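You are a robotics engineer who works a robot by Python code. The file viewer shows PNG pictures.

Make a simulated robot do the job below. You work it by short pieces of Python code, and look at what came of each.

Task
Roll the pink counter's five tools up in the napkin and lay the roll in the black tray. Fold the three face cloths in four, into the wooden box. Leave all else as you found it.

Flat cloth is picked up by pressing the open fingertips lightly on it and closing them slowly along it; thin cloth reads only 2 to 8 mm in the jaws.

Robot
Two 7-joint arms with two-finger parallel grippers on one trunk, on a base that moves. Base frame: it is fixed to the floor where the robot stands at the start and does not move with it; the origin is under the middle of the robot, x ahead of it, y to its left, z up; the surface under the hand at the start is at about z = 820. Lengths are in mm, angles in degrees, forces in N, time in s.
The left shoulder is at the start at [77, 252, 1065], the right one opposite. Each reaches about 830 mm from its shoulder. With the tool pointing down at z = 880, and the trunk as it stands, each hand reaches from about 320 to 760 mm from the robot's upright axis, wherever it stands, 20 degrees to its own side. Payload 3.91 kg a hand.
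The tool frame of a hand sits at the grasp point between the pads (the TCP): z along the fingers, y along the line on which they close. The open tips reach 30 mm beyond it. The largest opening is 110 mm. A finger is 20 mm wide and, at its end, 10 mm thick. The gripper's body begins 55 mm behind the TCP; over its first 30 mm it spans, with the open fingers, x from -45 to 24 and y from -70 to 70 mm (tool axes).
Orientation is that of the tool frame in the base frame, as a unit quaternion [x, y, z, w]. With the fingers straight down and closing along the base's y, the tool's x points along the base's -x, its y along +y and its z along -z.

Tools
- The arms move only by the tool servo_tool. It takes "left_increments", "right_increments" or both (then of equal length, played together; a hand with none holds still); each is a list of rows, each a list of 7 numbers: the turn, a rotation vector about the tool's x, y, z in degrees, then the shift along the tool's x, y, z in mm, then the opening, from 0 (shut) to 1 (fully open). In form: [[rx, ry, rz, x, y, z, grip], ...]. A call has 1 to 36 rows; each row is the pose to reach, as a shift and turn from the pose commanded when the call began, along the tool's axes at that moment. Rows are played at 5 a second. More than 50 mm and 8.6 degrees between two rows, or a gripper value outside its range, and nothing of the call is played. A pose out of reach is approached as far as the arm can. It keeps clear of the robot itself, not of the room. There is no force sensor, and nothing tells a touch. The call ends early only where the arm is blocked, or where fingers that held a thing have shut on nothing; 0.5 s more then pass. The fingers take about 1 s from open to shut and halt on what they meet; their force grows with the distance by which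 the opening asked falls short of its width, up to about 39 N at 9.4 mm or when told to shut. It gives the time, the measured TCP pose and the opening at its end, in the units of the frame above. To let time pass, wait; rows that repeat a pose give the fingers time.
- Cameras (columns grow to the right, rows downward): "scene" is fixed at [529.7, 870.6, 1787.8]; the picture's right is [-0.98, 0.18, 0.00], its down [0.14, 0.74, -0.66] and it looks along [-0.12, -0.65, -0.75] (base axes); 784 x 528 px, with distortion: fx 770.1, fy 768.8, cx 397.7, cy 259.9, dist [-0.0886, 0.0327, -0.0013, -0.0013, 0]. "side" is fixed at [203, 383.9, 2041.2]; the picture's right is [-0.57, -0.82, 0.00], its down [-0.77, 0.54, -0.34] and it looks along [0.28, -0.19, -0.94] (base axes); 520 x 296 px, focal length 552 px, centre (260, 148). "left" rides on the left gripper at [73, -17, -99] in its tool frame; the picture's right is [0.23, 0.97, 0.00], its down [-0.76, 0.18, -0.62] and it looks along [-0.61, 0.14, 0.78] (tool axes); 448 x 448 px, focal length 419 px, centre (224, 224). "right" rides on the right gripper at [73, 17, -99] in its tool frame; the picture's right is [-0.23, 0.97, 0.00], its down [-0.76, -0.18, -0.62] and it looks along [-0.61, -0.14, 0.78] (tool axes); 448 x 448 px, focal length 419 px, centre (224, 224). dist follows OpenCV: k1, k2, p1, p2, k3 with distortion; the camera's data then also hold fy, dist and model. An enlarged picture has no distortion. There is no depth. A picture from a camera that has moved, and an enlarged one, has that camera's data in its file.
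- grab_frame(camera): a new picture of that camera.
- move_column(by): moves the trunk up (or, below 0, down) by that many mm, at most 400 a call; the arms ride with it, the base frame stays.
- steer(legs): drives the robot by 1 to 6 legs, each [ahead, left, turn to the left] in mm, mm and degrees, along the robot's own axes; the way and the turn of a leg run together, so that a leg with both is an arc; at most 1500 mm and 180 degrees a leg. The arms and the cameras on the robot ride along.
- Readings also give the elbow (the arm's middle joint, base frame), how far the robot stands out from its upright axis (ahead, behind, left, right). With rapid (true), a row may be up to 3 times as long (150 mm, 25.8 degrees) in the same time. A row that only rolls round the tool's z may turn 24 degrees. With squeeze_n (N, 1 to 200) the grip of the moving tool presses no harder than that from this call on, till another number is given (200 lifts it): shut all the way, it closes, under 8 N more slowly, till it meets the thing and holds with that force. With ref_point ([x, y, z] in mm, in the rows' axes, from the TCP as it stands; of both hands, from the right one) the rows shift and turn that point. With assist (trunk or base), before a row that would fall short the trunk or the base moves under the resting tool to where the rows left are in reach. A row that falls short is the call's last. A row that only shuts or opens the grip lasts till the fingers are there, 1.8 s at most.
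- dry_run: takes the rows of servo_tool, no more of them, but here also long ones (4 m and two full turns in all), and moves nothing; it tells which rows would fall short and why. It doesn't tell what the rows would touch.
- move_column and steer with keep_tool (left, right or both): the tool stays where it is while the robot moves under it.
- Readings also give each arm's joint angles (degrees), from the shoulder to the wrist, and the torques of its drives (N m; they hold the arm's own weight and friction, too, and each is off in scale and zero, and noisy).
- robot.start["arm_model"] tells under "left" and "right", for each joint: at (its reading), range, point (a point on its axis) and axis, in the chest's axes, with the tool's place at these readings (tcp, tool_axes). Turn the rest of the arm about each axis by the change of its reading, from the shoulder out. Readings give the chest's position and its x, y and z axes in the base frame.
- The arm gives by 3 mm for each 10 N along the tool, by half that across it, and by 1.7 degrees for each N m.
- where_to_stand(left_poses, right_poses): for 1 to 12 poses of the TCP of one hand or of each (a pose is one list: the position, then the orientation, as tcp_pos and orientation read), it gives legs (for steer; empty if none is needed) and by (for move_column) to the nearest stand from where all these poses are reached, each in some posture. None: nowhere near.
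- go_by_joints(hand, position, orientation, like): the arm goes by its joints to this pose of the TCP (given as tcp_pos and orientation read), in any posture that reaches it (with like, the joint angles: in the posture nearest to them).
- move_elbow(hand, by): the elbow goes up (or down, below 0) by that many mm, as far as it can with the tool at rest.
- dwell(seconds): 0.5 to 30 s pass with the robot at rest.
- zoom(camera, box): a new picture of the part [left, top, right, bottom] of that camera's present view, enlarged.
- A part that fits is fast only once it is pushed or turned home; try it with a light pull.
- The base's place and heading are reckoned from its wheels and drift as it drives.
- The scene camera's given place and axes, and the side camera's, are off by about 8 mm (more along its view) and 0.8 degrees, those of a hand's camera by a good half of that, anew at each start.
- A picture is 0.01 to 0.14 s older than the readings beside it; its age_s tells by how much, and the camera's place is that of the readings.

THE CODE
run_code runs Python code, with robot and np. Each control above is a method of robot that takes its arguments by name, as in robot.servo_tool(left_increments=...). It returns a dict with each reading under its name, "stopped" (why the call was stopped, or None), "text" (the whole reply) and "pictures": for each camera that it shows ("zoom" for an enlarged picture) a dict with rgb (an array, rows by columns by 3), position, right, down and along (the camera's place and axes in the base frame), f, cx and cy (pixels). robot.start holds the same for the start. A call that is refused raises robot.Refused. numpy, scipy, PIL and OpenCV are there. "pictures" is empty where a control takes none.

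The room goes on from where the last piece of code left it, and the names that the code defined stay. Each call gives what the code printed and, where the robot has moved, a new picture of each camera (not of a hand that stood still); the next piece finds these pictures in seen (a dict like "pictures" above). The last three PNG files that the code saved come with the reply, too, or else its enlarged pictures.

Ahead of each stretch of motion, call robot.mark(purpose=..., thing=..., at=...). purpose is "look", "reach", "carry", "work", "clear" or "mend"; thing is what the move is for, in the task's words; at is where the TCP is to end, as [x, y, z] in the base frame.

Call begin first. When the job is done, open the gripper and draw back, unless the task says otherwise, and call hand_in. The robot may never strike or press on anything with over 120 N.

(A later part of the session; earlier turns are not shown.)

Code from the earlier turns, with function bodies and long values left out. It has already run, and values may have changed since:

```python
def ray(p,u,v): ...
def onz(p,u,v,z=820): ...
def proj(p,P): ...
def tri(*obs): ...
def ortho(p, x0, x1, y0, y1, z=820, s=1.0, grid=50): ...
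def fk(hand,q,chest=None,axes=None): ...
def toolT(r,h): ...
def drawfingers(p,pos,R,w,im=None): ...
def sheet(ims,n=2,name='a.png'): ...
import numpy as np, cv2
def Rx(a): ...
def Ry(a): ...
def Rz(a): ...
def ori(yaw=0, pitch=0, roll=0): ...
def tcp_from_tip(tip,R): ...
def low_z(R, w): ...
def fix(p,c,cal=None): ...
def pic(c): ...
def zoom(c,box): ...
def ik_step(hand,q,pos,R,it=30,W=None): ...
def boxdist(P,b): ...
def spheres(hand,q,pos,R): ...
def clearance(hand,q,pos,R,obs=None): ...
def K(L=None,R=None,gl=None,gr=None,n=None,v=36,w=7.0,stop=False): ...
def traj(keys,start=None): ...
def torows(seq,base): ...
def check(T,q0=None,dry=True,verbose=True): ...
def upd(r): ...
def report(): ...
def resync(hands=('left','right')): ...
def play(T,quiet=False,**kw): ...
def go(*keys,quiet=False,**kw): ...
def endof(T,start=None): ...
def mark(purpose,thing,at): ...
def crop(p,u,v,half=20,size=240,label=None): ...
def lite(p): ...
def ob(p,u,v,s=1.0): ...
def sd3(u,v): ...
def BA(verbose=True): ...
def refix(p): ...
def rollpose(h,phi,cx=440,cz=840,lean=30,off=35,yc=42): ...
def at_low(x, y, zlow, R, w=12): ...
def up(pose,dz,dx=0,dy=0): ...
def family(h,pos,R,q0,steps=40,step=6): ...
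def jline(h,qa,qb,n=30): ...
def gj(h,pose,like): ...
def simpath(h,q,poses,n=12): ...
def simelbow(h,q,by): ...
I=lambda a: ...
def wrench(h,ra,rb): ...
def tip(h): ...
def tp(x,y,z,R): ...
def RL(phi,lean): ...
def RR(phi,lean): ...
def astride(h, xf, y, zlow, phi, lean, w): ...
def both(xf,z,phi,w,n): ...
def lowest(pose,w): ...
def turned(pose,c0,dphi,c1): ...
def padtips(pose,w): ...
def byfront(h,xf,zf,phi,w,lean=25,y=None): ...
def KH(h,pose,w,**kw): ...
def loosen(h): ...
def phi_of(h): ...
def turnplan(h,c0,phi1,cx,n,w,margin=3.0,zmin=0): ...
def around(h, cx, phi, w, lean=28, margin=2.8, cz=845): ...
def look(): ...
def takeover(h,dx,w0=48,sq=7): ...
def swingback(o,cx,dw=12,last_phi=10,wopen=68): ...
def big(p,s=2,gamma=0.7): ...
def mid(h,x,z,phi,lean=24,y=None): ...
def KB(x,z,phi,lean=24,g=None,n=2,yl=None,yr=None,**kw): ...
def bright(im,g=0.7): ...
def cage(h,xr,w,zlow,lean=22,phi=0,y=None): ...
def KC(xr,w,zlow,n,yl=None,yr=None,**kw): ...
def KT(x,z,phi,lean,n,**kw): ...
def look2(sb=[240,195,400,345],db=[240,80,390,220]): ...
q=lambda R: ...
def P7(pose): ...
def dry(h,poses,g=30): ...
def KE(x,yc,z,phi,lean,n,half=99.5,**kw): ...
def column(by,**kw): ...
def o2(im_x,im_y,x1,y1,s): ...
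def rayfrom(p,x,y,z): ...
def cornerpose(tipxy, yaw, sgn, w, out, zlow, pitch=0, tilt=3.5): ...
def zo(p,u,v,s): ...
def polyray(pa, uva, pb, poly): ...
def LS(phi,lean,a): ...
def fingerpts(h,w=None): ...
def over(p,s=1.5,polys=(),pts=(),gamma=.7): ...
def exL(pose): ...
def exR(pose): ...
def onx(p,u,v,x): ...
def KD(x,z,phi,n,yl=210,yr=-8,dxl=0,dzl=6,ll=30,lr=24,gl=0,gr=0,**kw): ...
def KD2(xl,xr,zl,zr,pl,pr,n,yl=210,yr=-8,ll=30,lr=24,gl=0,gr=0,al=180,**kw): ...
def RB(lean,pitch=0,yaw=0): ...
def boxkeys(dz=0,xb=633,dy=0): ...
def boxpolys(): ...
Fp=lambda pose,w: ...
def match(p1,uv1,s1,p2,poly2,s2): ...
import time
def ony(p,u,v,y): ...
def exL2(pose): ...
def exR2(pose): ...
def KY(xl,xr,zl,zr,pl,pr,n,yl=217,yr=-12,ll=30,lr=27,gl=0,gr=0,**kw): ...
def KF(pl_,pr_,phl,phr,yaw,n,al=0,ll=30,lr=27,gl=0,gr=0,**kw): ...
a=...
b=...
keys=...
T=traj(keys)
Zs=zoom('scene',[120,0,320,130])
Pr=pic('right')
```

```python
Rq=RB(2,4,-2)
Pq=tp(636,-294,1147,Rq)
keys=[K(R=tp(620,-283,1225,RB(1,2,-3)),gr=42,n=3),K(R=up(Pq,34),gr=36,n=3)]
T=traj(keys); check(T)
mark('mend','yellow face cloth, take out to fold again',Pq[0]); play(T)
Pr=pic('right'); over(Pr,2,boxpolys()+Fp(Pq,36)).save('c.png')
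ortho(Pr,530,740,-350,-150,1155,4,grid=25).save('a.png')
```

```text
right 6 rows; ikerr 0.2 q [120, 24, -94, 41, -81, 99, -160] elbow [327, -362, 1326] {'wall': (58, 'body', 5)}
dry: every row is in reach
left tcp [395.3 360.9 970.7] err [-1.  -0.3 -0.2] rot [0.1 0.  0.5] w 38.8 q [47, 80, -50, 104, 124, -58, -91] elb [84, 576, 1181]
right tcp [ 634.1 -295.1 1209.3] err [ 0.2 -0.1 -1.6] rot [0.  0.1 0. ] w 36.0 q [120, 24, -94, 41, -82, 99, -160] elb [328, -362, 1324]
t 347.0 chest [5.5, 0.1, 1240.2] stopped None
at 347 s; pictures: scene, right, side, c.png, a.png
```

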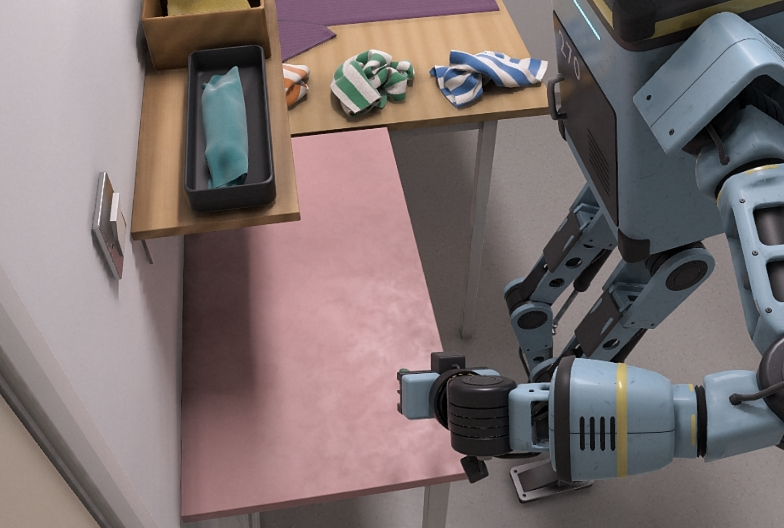

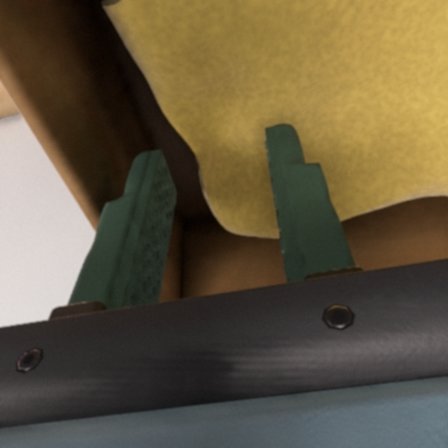

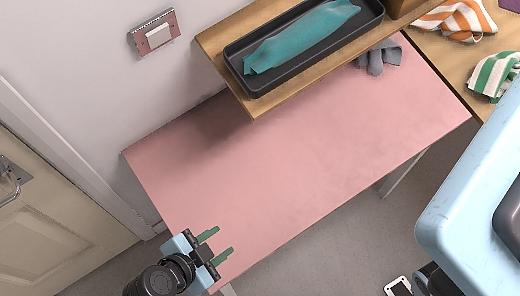

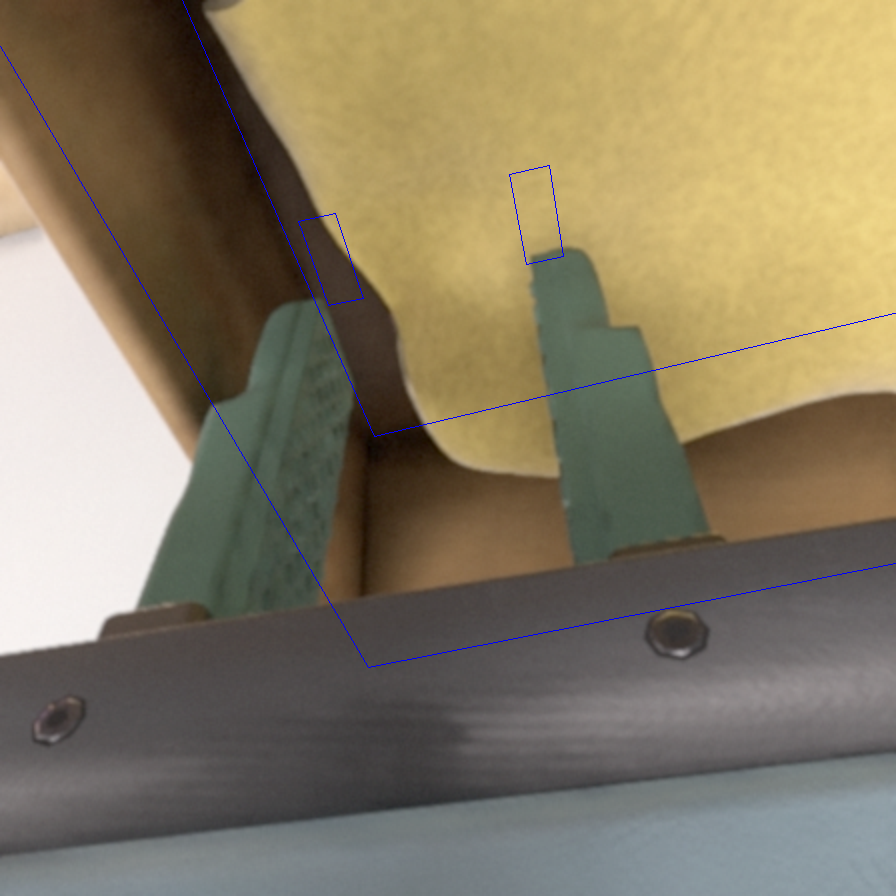

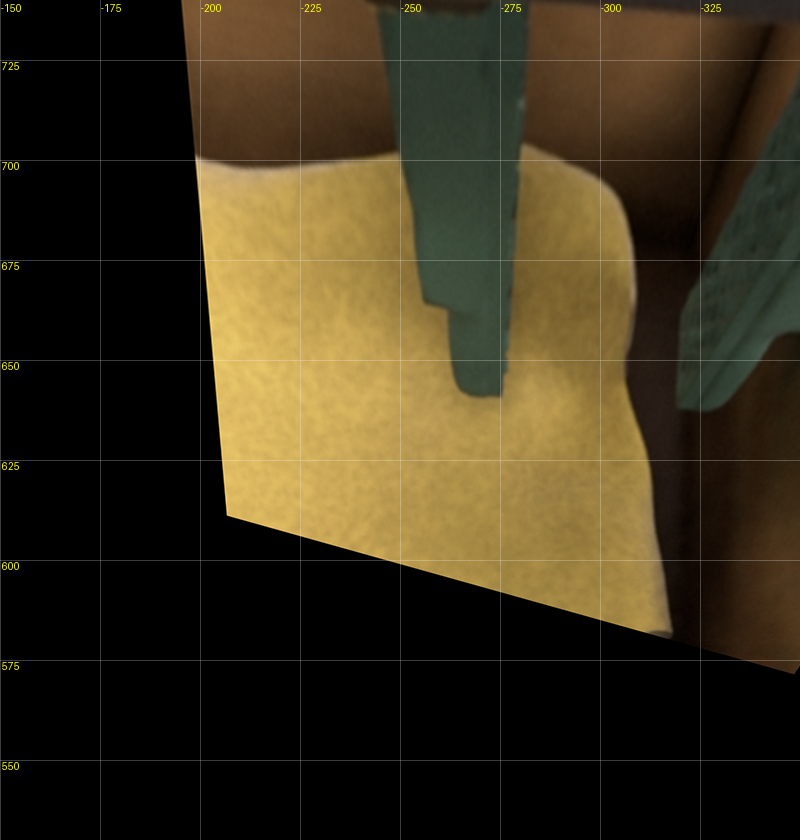

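```python
Pq=tp(639,-294.5,1147,Rq)
mark('mend','yellow face cloth, take out to fold again',Pq[0])
play(traj([K(R=Pq,gr=36,n=3,stop=True)]))
Pq2=tp(639,-281,1147,Rq)
play(traj([K(R=Pq2,gr=7,n=7),K(R=Pq2,gr=0,n=2)]),squeeze_n=25)
Pr=pic('right'); over(Pr,2,boxpolys()).save('c.png')
```

```text
left tcp [394.8 360.9 970.9] err [-1.5 -0.3  0. ] rot [0.1 0.  0.5] w 38.8 q [47, 80, -50, 104, 124, -58, -91] elb [84, 576, 1181]
right tcp [ 636.6 -296.1 1177.4] err [-0.3 -0.6  0.5] rot [ 0.  -0.  -0.1] w 36.0 q [117, 26, -94, 44, -82, 96, -159] elb [328, -371, 1308]
t 347.9 chest [4.8, 0.1, 1240.3] stopped None
left tcp [394.8 361.  970.8] err [-1.5 -0.2 -0.1] rot [0.1 0.  0.5] w 38.8 q [47, 80, -50, 104, 124, -58, -91] elb [84, 576, 1181]
right tcp [ 637.1 -283.  1178.1] err [ 0.2 -1.   1.2] rot [-0.2 -0.5  0.2] w 5.4 q [117, 25, -94, 45, -82, 95, -158] elb [330, -366, 1309]
t 350.3 chest [4.9, 0.2, 1240.3] stopped None
at 350 s; pictures: scene, right, side, c.png
```

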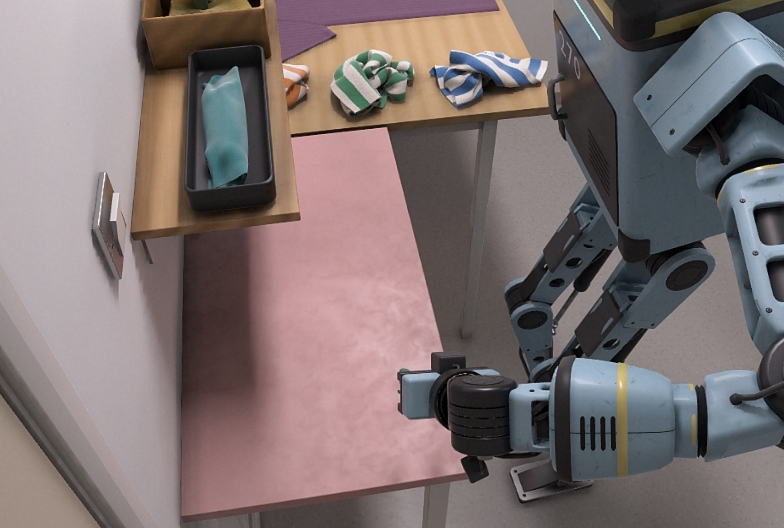

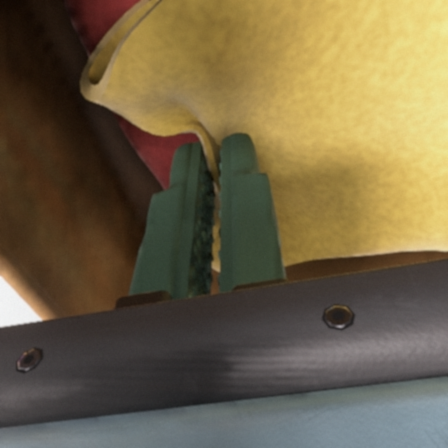

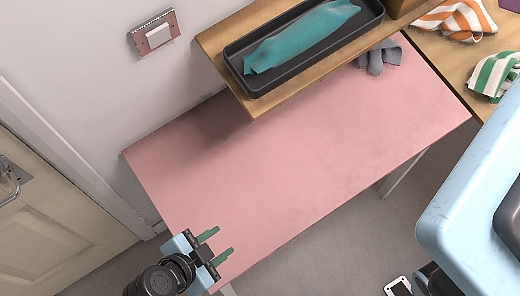

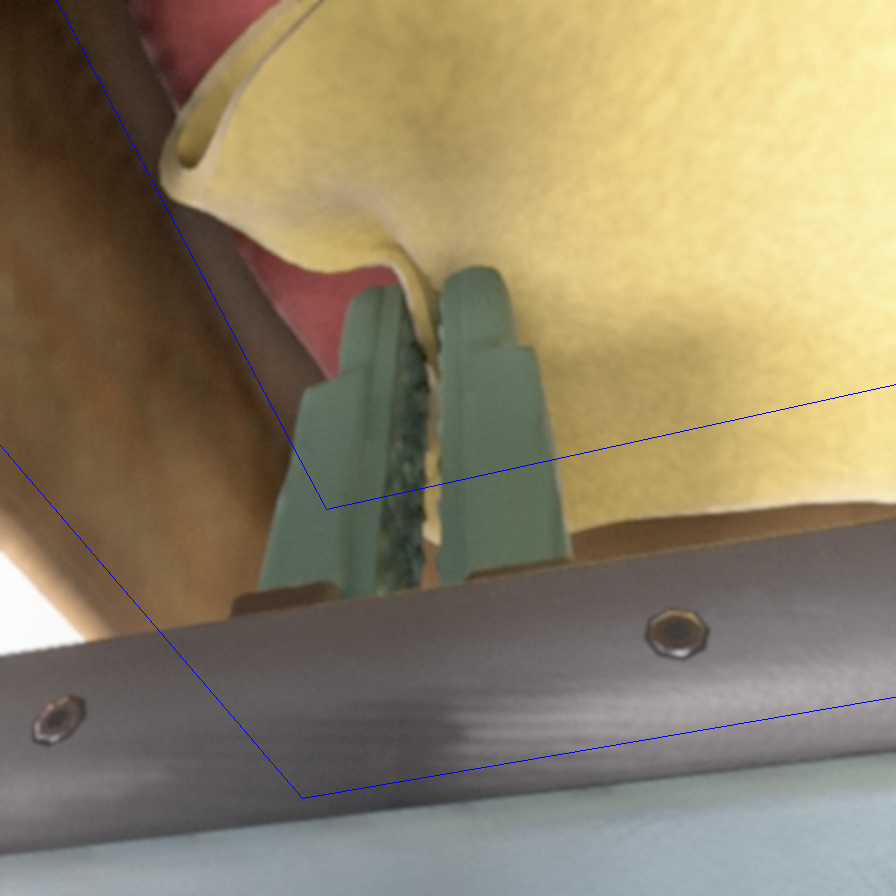

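```python
keys=[K(R=tp(636,-262,1195,RB(3,6,-2)),gr=0,n=3),K(R=tp(622,-222,1270,RB(2,14,-2)),gr=0,n=4),K(R=tp(590,-225,1326,RB(0,20,-4)),gr=0,n=3),K(R=tp(500,-205,1330,RB(0,18,-12)),gr=0,n=4)]
T=traj(keys); check(T)
keys2=[K(R=tp(425,-90,1260,Ry(-10)@ori(-50,0)),L=tp(405,315,985,LS(-5,64,0)),gr=0,gl=36,n=6),K(R=tp(410,55,1130,RR(-4,6)),L=tp(412,250,1015,LS(0,84,0)),gr=0,gl=34,n=7)]
check(traj(keys+keys2))
```

```text
right 14 rows; ikerr 0.1 q [140, 34, -91, 85, -77, 104, -116] elbow [259, -411, 1412] {'wall': (56, 'body', 0), 'box': (45, 'body', 0)}
dry: every row is in reach
left 27 rows; ikerr 0.2 q [42, 65, -43, 93, 154, -70, -99] elbow [120, 544, 1105] {}
right 27 rows; ikerr 0.2 q [130, 8, -102, 94, -67, 75, -8] elbow [324, -267, 1382] {'wall': (56, 'body', 0), 'box': (45, 'body', 0)}
dry: every row is in reach
at 350 s; pictures: scene, side
```

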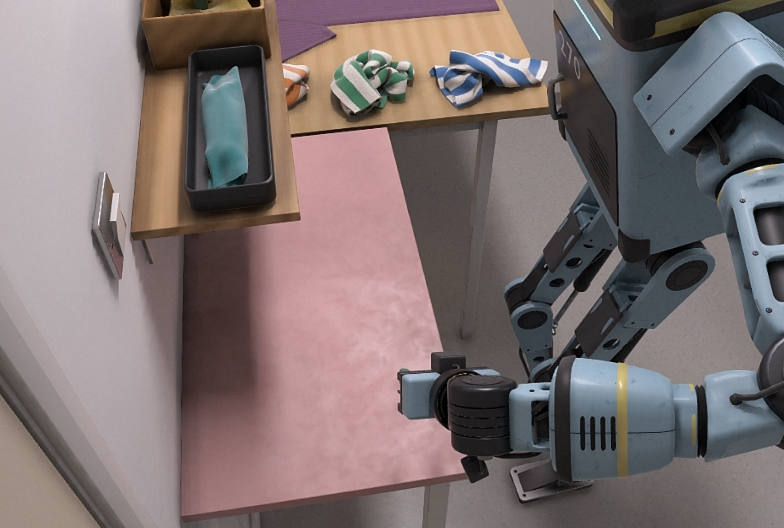

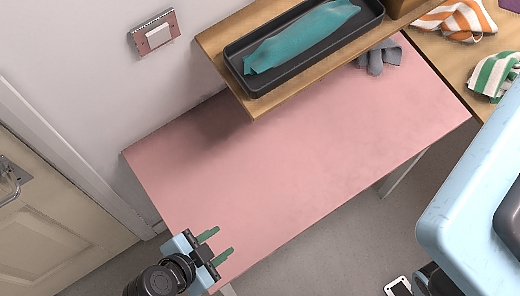

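```python
mark('mend','yellow face cloth, take out to fold again',T['right'][-1][0]); play(T)
Pr=pic('right'); over(Pr,2,boxpolys()).save('c.png'); big(zoom('scene',[120,0,380,150]),1.3).save('a.png')
```

```text
left tcp [395.1 361.  970.7] err [-1.2 -0.2 -0.2] rot [0.1 0.  0.5] w 38.8 q [47, 80, -50, 104, 124, -58, -91] elb [84, 576, 1181]
right tcp [ 490.6 -202.7 1357.4] err [-0.3  0.4 -1.1] rot [-0.1  0.1  0. ] w 5.4 q [140, 34, -89, 85, -78, 105, -116] elb [262, -412, 1409]
t 353.5 chest [5.4, -0.2, 1239.8] stopped None
at 354 s; pictures: scene, right, side, c.png, a.png
```

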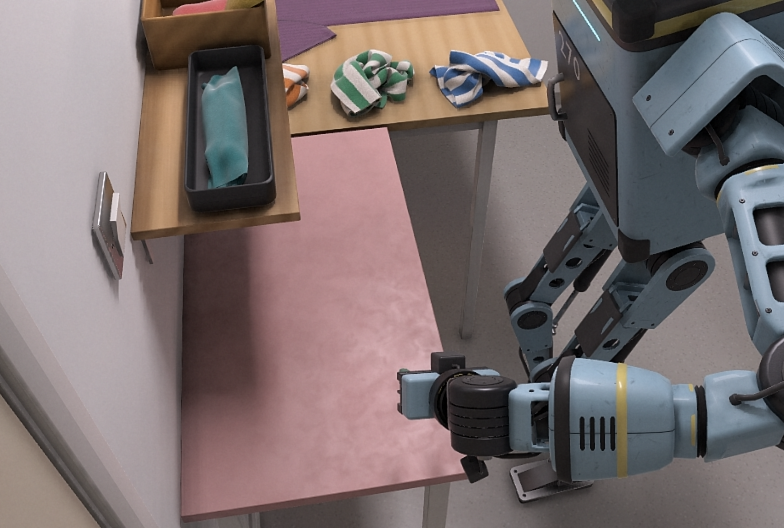

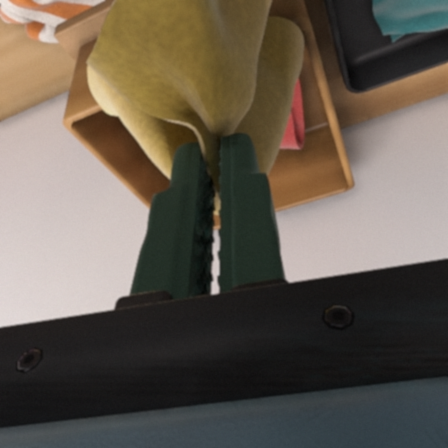

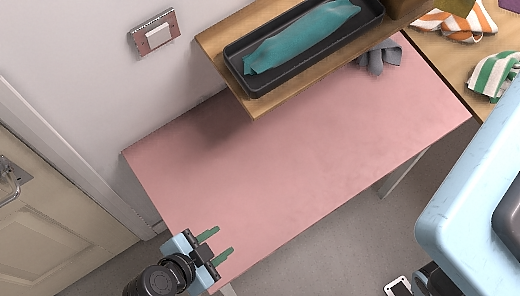

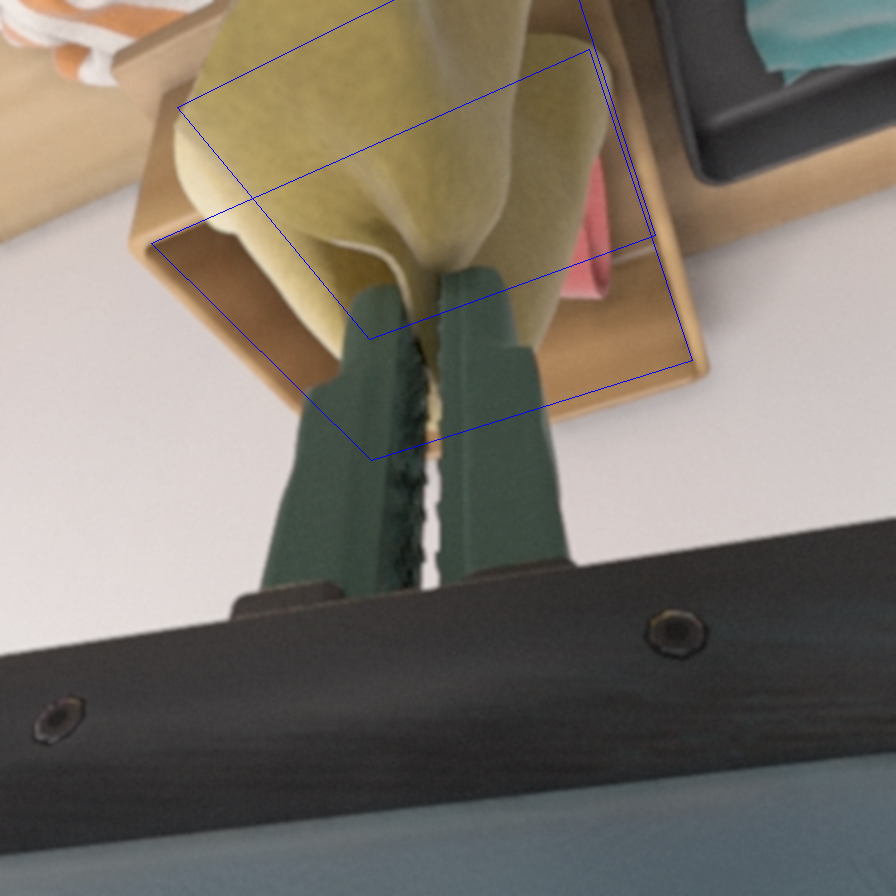

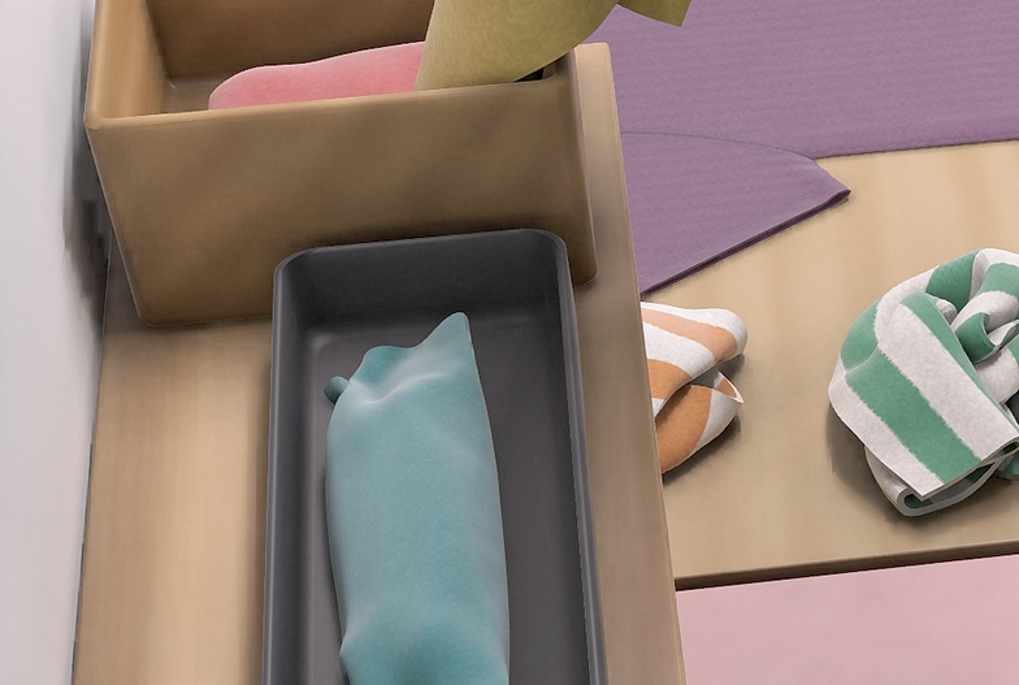

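```python
keys=[K(R=tp(400,-195,1345,RB(0,16,-22)),L=tp(402,335,960,LS(-8,50,0)),gr=0,gl=38,n=4),
      K(R=tp(385,-80,1285,Ry(-10)@ori(-52,0)),L=tp(405,315,985,LS(-5,64,0)),gr=0,gl=36,n=5),K(R=tp(410,50,1150,RR(-4,6)),L=tp(412,262,1015,LS(0,80,0)),gr=0,gl=34,n=7)]
T=traj(keys); check(T)
mark('mend','yellow face cloth, hang it to fold again',T['right'][-1][0]); play(T)
time.sleep(2.5)
Zs=zoom('scene',[290,90,490,300]); Zd=zoom('side',[260,85,410,225]); Pl=pic('left'); Pr=pic('right')
big(Zs,1.5).save('a.png'); big(Zd,2.5).save('b.png'); sheet([big(Pl,1.5),big(Pr,1.5)],2,'c.png')
```

```text
left 16 rows; ikerr 0.2 q [44, 67, -44, 93, 152, -70, -97] elbow [119, 550, 1118] {}
right 16 rows; ikerr 0.1 q [137, 7, -106, 94, -60, 72, -11] elbow [309, -266, 1411] {}
dry: every row is in reach
left tcp [ 411.   291.  1020.4] err [-1.  -0.5  0.2] rot [-0.  -0.3  0.3] w 32.6 q [44, 68, -46, 94, 153, -69, -98] elb [118, 552, 1121]
right tcp [ 408.9   46.3 1177.5] err [ 1.  -0.6 -2.3] rot [0.1 0.  0.2] w 5.4 q [137, 7, -106, 94, -60, 72, -12] elb [308, -266, 1412]
t 358.9 chest [5.9, -0.3, 1239.3] stopped None
at 362 s; pictures: scene, right, left, side, a.png, b.png, c.png
```

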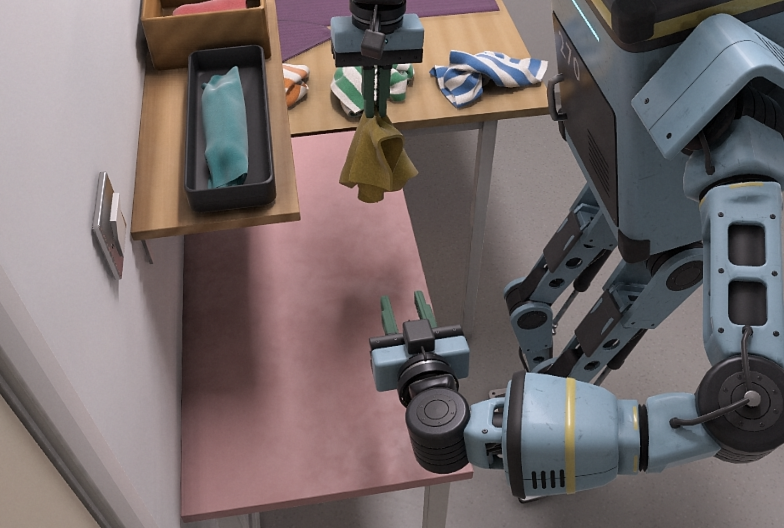

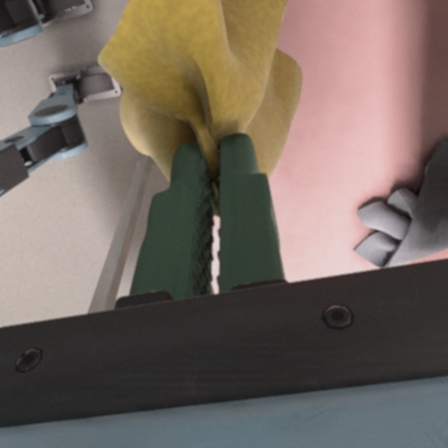

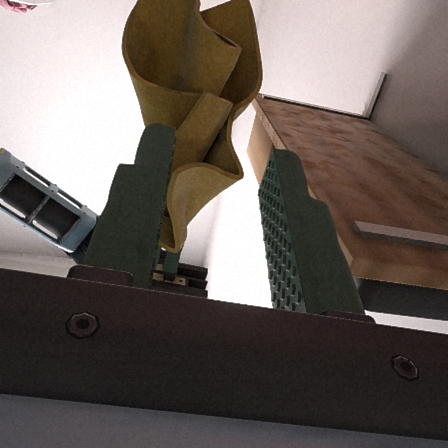

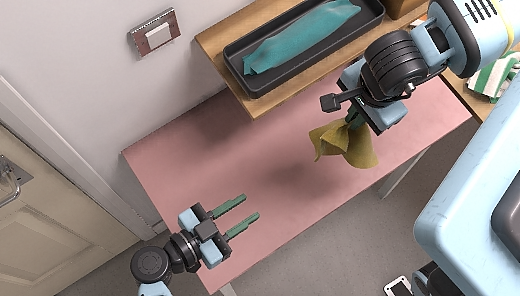

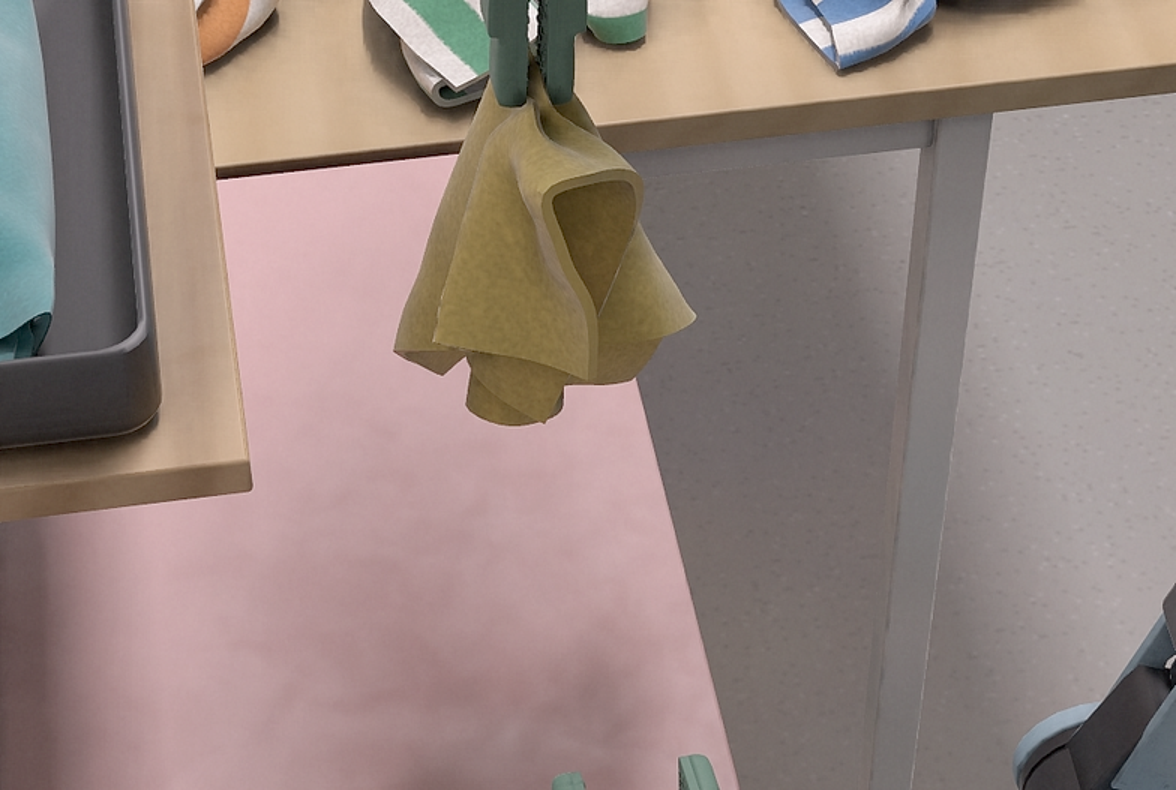

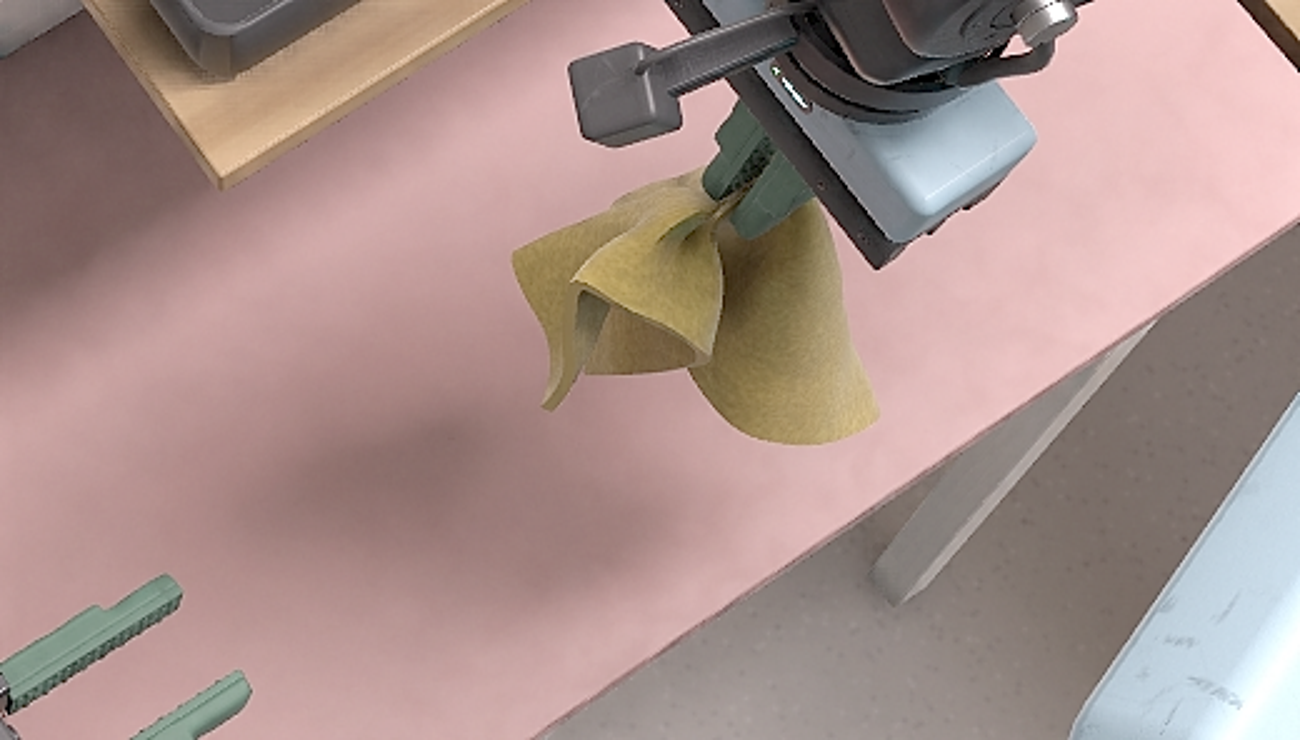

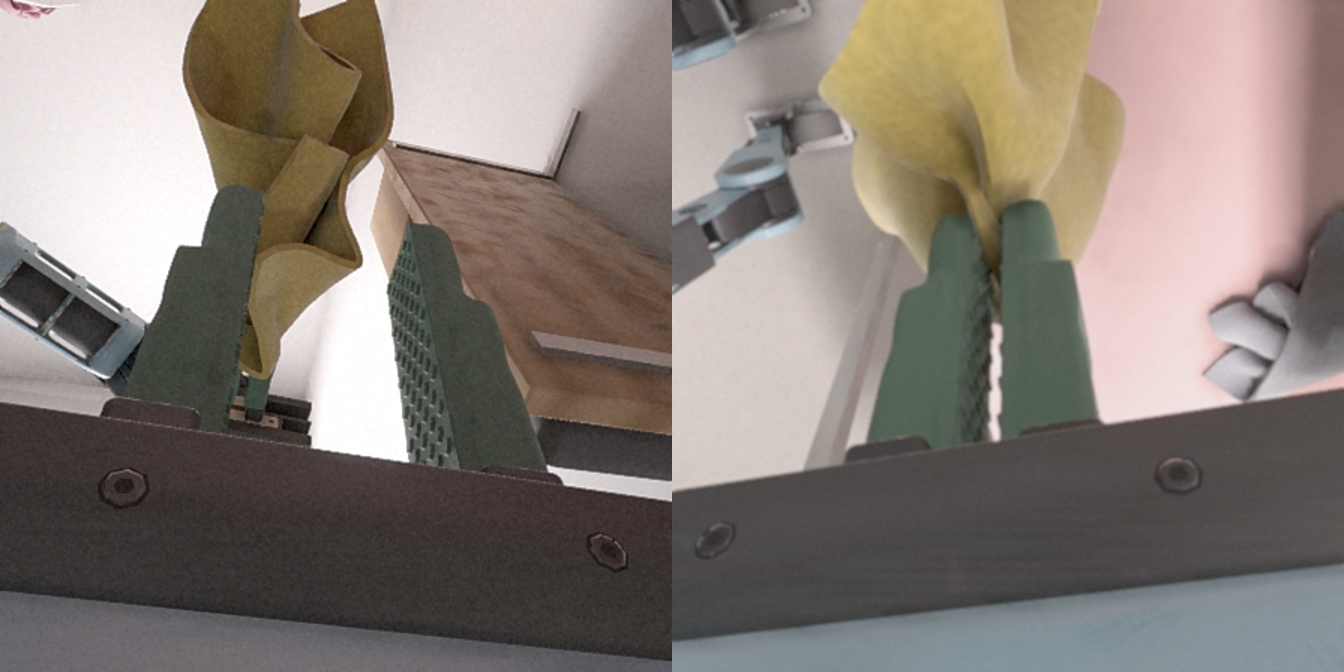

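```python
Zs=zoom('scene',[325,110,435,215]); Zd=zoom('side',[295,110,385,185]); Zl=zoom('left',[110,0,290,280])
big(Zs,1.5).save('a.png'); big(Zd,2.5).save('b.png'); big(Zl,2).save('c.png')
```

```text
at 362 s; pictures: a.png, b.png, c.png
```

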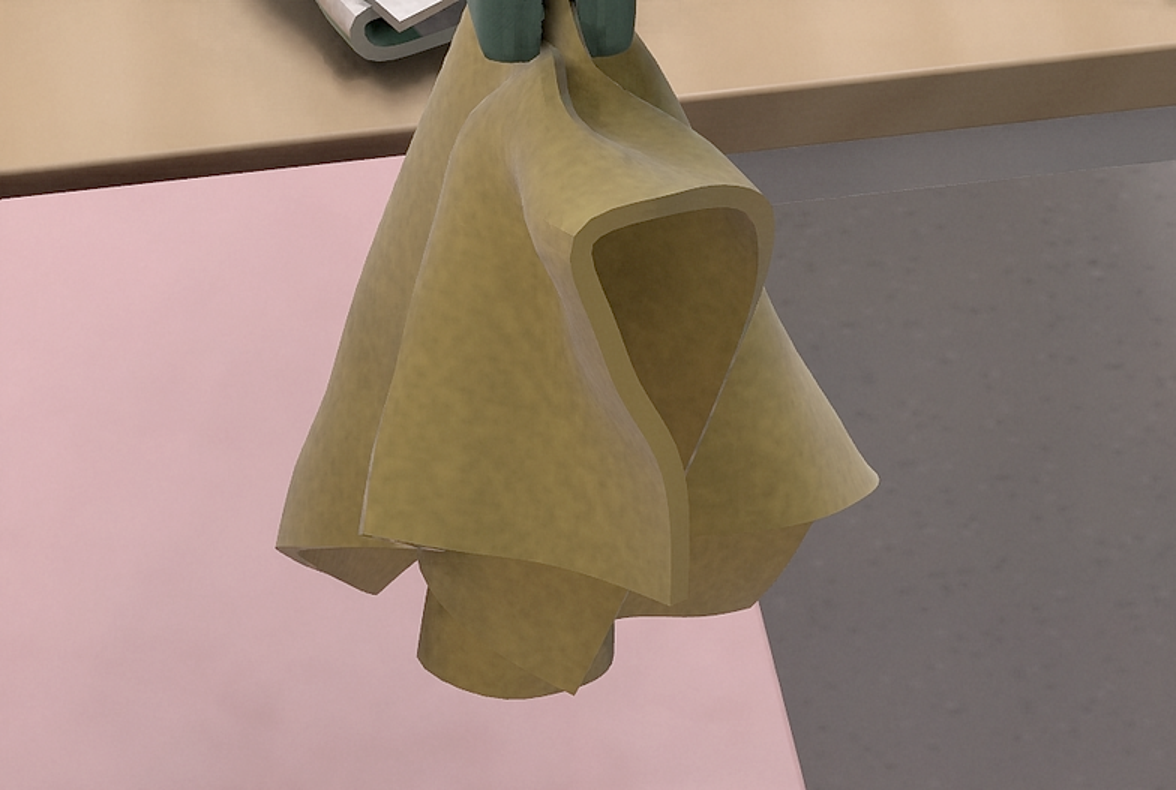

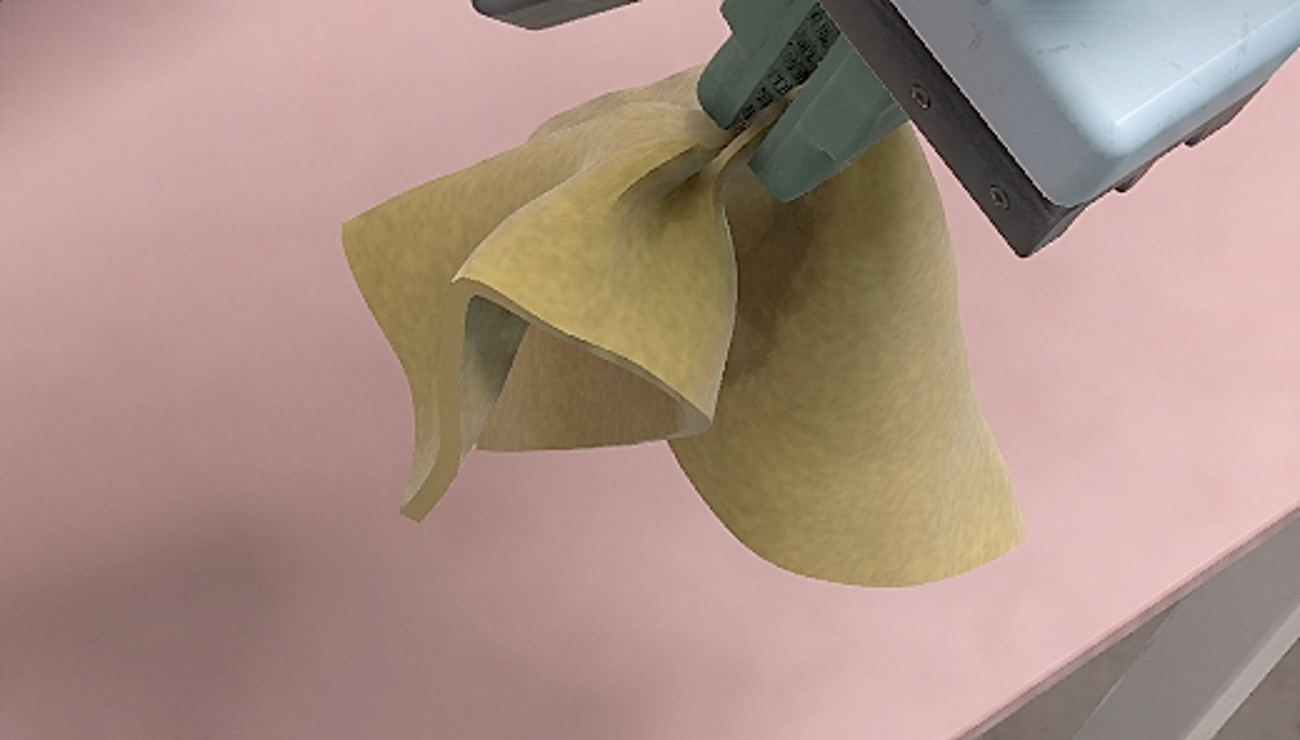

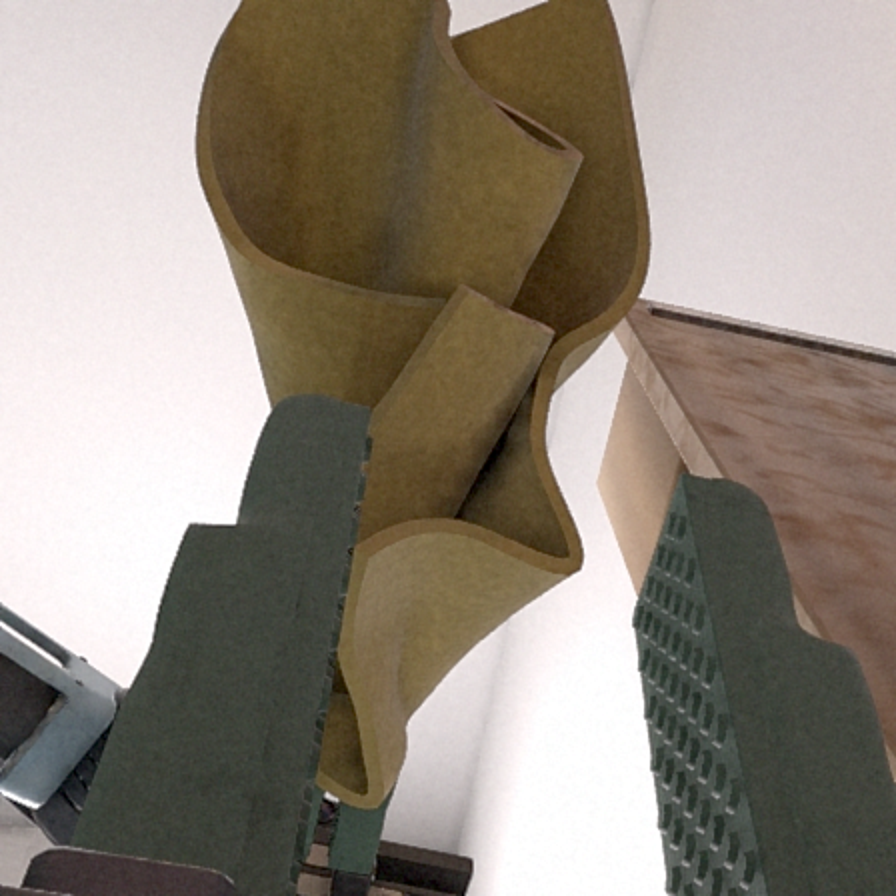

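```python
C1,e=tri(zo(Zs,678,601,1.5),zo(Zd,410,517,2.5)); print(C1,e,'in left',(proj(Zl,C1[None])[0]+.5)*2)
up_s=[(585,245),(615,330),(655,415),(677,475),(678,601)]
for uv in [(430,490),(448,450),(452,380),(460,290)]: print('upper',match(Zd,uv,2.5,Zs,up_s,1.5))
lo_s=[(678,601),(620,585),(540,562),(450,547),(362,533)]
for uv in [(412,470),(415,420),(402,362),(370,305),(343,235)]: print('lower',match(Zd,uv,2.5,Zs,lo_s,1.5), )
for uv in [(365,548),(400,528),(445,524),(500,540),(578,568)]: print('lowerL',match(Zl,uv,2,Zs,lo_s,1.5), )
```

```text
[ 401.   127.5 1074.7] [0.7, 0.7] in left [386.5 543.7]
upper (array([ 401. ,  123.6, 1082. ]), 0.0)
upper (array([ 401.3,  121.7, 1102. ]), 0.0)
upper (array([ 407.5,  118.9, 1121.9]), 0.0)
upper (array([ 414.8,  114.9, 1146.4]), 0.0)
lower (array([ 407.9,  121.7, 1073.5]), 0.0)
lower (array([ 415.8,  115.1, 1072. ]), 0.2)
lower (array([ 426.3,  110.7, 1073.6]), 0.0)
lower (array([ 438. ,  110.1, 1077.6]), 0.0)
lower (array([ 451.8,  106.7, 1079.7]), 0.2)
lowerL (array([ 399.2,  128.2, 1076. ]), 5.0)
lowerL (array([ 403.5,  123.1, 1072.3]), 0.0)
lowerL (array([ 413.5,  116.5, 1071.9]), 0.0)
lowerL (array([ 427. ,  111.9, 1074.9]), 0.2)
lowerL (array([ 446.7,  108.7, 1079.4]), 0.2)
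at 362 s; pictures: none, as the robot has not moved
```

```python
RLg=Rz(32)@LS(0,80,0)
G=tp(416,114.5,1082,RLg)
pre=(G[0]-45*RLg[:,2]+np.array([-3,0,0]),RLg)
keys=[K(L=pre,gl=32,n=6),K(L=G,gl=30,n=3)]
T=traj(keys); check(T)
keys3=[K(L=tp(414,124,1150,Rz(16)@LS(-3,44,0)),R=tp(408,48,1140,RR(-3,36)),gl=0,gr=0,n=6),K(L=tp(412,128,1205,LS(-8,9,0)),R=tp(408,58,1135,RR(-2,62)),gl=0,gr=0,n=6),
      K(R=tp(410,-20,1100,RR(0,66)),gr=40,n=3),K(R=tp(415,-20,1010,RR(0,72)),gr=40,n=4)]
check(traj(keys+keys3[:2]));check(traj(keys+keys3))
```

```text
left 9 rows; ikerr 0.2 q [88, 72, -98, 135, 144, 8, -72] elbow [153, 558, 1196] {}
dry: every row is in reach
left 22 rows; ikerr 0.2 q [165, 29, -133, 111, 137, -61, -36] elbow [188, 392, 1490] {}
right 22 rows; ikerr 0.0 q [109, 37, -96, 115, -64, 26, -29] elbow [308, -429, 1258] {}
dry: every row is in reach
left 29 rows; ikerr 0.2 q [165, 29, -133, 111, 137, -61, -36] elbow [188, 392, 1490] {}
right 29 rows; ikerr 0.0 q [75, 48, -82, 109, -47, 31, -71] elbow [242, -481, 1122] {'shelf': (41, 'body', 27)}
dry: every row is in reach
at 362 s; pictures: scene, side
```

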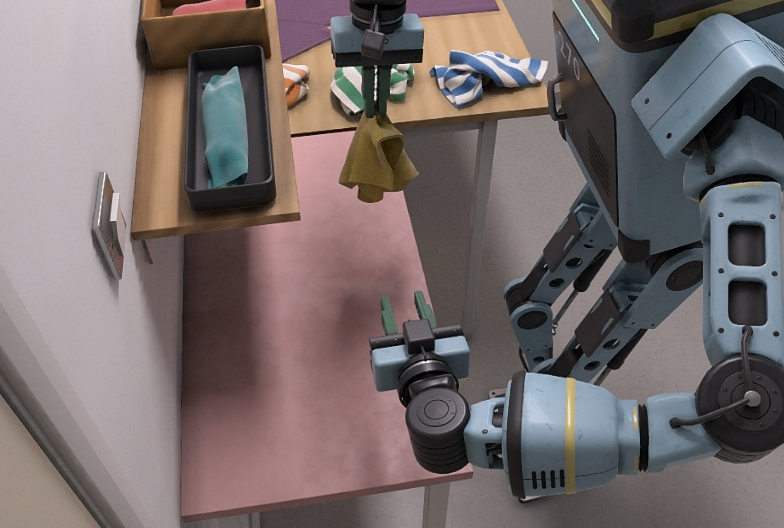

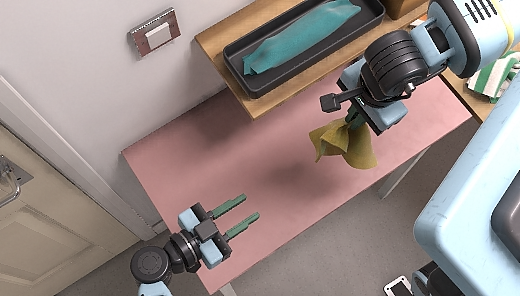

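```python
for yw,ln,phi in [(32,80,0),(24,80,0),(16,80,0),(24,72,0),(32,72,0),(20,88,0),(28,88,0)]:
    RLg=Rz(yw)@LS(phi,ln,0); G=tp(416,114.5,1082,RLg); pre=(G[0]-45*RLg[:,2]+np.array([-3,0,0]),RLg)
    keys=[K(L=pre,gl=32,n=6),K(L=G,gl=30,n=3)]
    print(yw,ln); check({'left':traj(keys)['left']},dry=False); check({'left':traj(keys+keys3[:2])['left']},dry=False)
```

```text
32 80
left 9 rows; ikerr 0.2 q [88, 72, -98, 135, 144, 8, -72] elbow [153, 558, 1196] {}
left 22 rows; ikerr 0.2 q [165, 29, -133, 111, 137, -61, -36] elbow [188, 392, 1490] {}
24 80
left 9 rows; ikerr 0.1 q [63, 70, -67, 129, 124, -10, -55] elbow [139, 555, 1152] {}
left 21 rows; ikerr 0.1 q [127, 40, -85, 111, 109, -91, -17] elbow [275, 443, 1347] {}
16 80
left 9 rows; ikerr 0.0 q [55, 66, -56, 123, 133, -25, -66] elbow [143, 546, 1128] {}
left 21 rows; ikerr 0.2 q [120, 39, -76, 111, 106, -97, -15] elbow [289, 439, 1318] {}
24 72
left 9 rows; ikerr 0.2 q [65, 69, -64, 131, 95, -20, -22] elbow [146, 553, 1156] {}
left 21 rows; ikerr 0.2 q [114, 38, -69, 111, 103, -101, -14] elbow [299, 433, 1298] {}
32 72
left 9 rows; ikerr 0.2 q [60, 69, -60, 136, 58, -21, 14] elbow [140, 553, 1146] {}
left 21 rows; ikerr 0.2 q [114, 38, -69, 111, 103, -101, -14] elbow [299, 433, 1297] {}
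20 88
left 9 rows; ikerr 0.0 q [43, 64, -48, 124, 146, -20, -83] elbow [125, 541, 1101] {}
left 22 rows; ikerr 0.2 q [127, 40, -85, 111, 109, -91, -17] elbow [276, 443, 1345] {}
28 88
left 9 rows; ikerr 0.1 q [44, 67, -53, 130, 149, -6, -87] elbow [119, 548, 1113] {}
left 23 rows; ikerr 0.1 q [164, 29, -132, 111, 136, -62, -35] elbow [191, 396, 1486] {}
at 362 s; pictures: none, as the robot has not moved
```

```python
RLg=Rz(24)@LS(0,77,0); G=tp(413,112,1081,RLg); pre=(G[0]-45*RLg[:,2],RLg)
T=traj([K(L=pre,gl=30,n=6),K(L=G,gl=28,n=3)]); check(T)
mark('mend','yellow face cloth, first corner again',G[0]); play(T)
Zs=zoom('scene',[325,110,435,215]); Zd=zoom('side',[285,110,385,190]); Pl=pic('left')
big(Zs,1.5).save('a.png'); big(Zd,2.5).save('b.png'); big(Pl,2).save('c.png')
```

```text
left 9 rows; ikerr 0.1 q [67, 70, -71, 131, 108, -12, -38] elbow [144, 555, 1160] {}
dry: every row is in reach
left tcp [ 401.2  137.3 1087.9] err [ 0.1 -1.4  0.2] rot [-0.1 -0.2  0.1] w 29.9 q [57, 68, -59, 131, 101, -16, -32] elb [138, 551, 1138]
right tcp [ 408.4   46.6 1177.9] err [ 0.5 -0.3 -1.9] rot [-0.1 -0.1 -0.1] w 5.4 q [137, 7, -106, 94, -60, 72, -11] elb [307, -265, 1413]
t 364.5 chest [5.8, -0.3, 1239.5] stopped None
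at 365 s; pictures: scene, left, side, a.png, b.png, c.png
```

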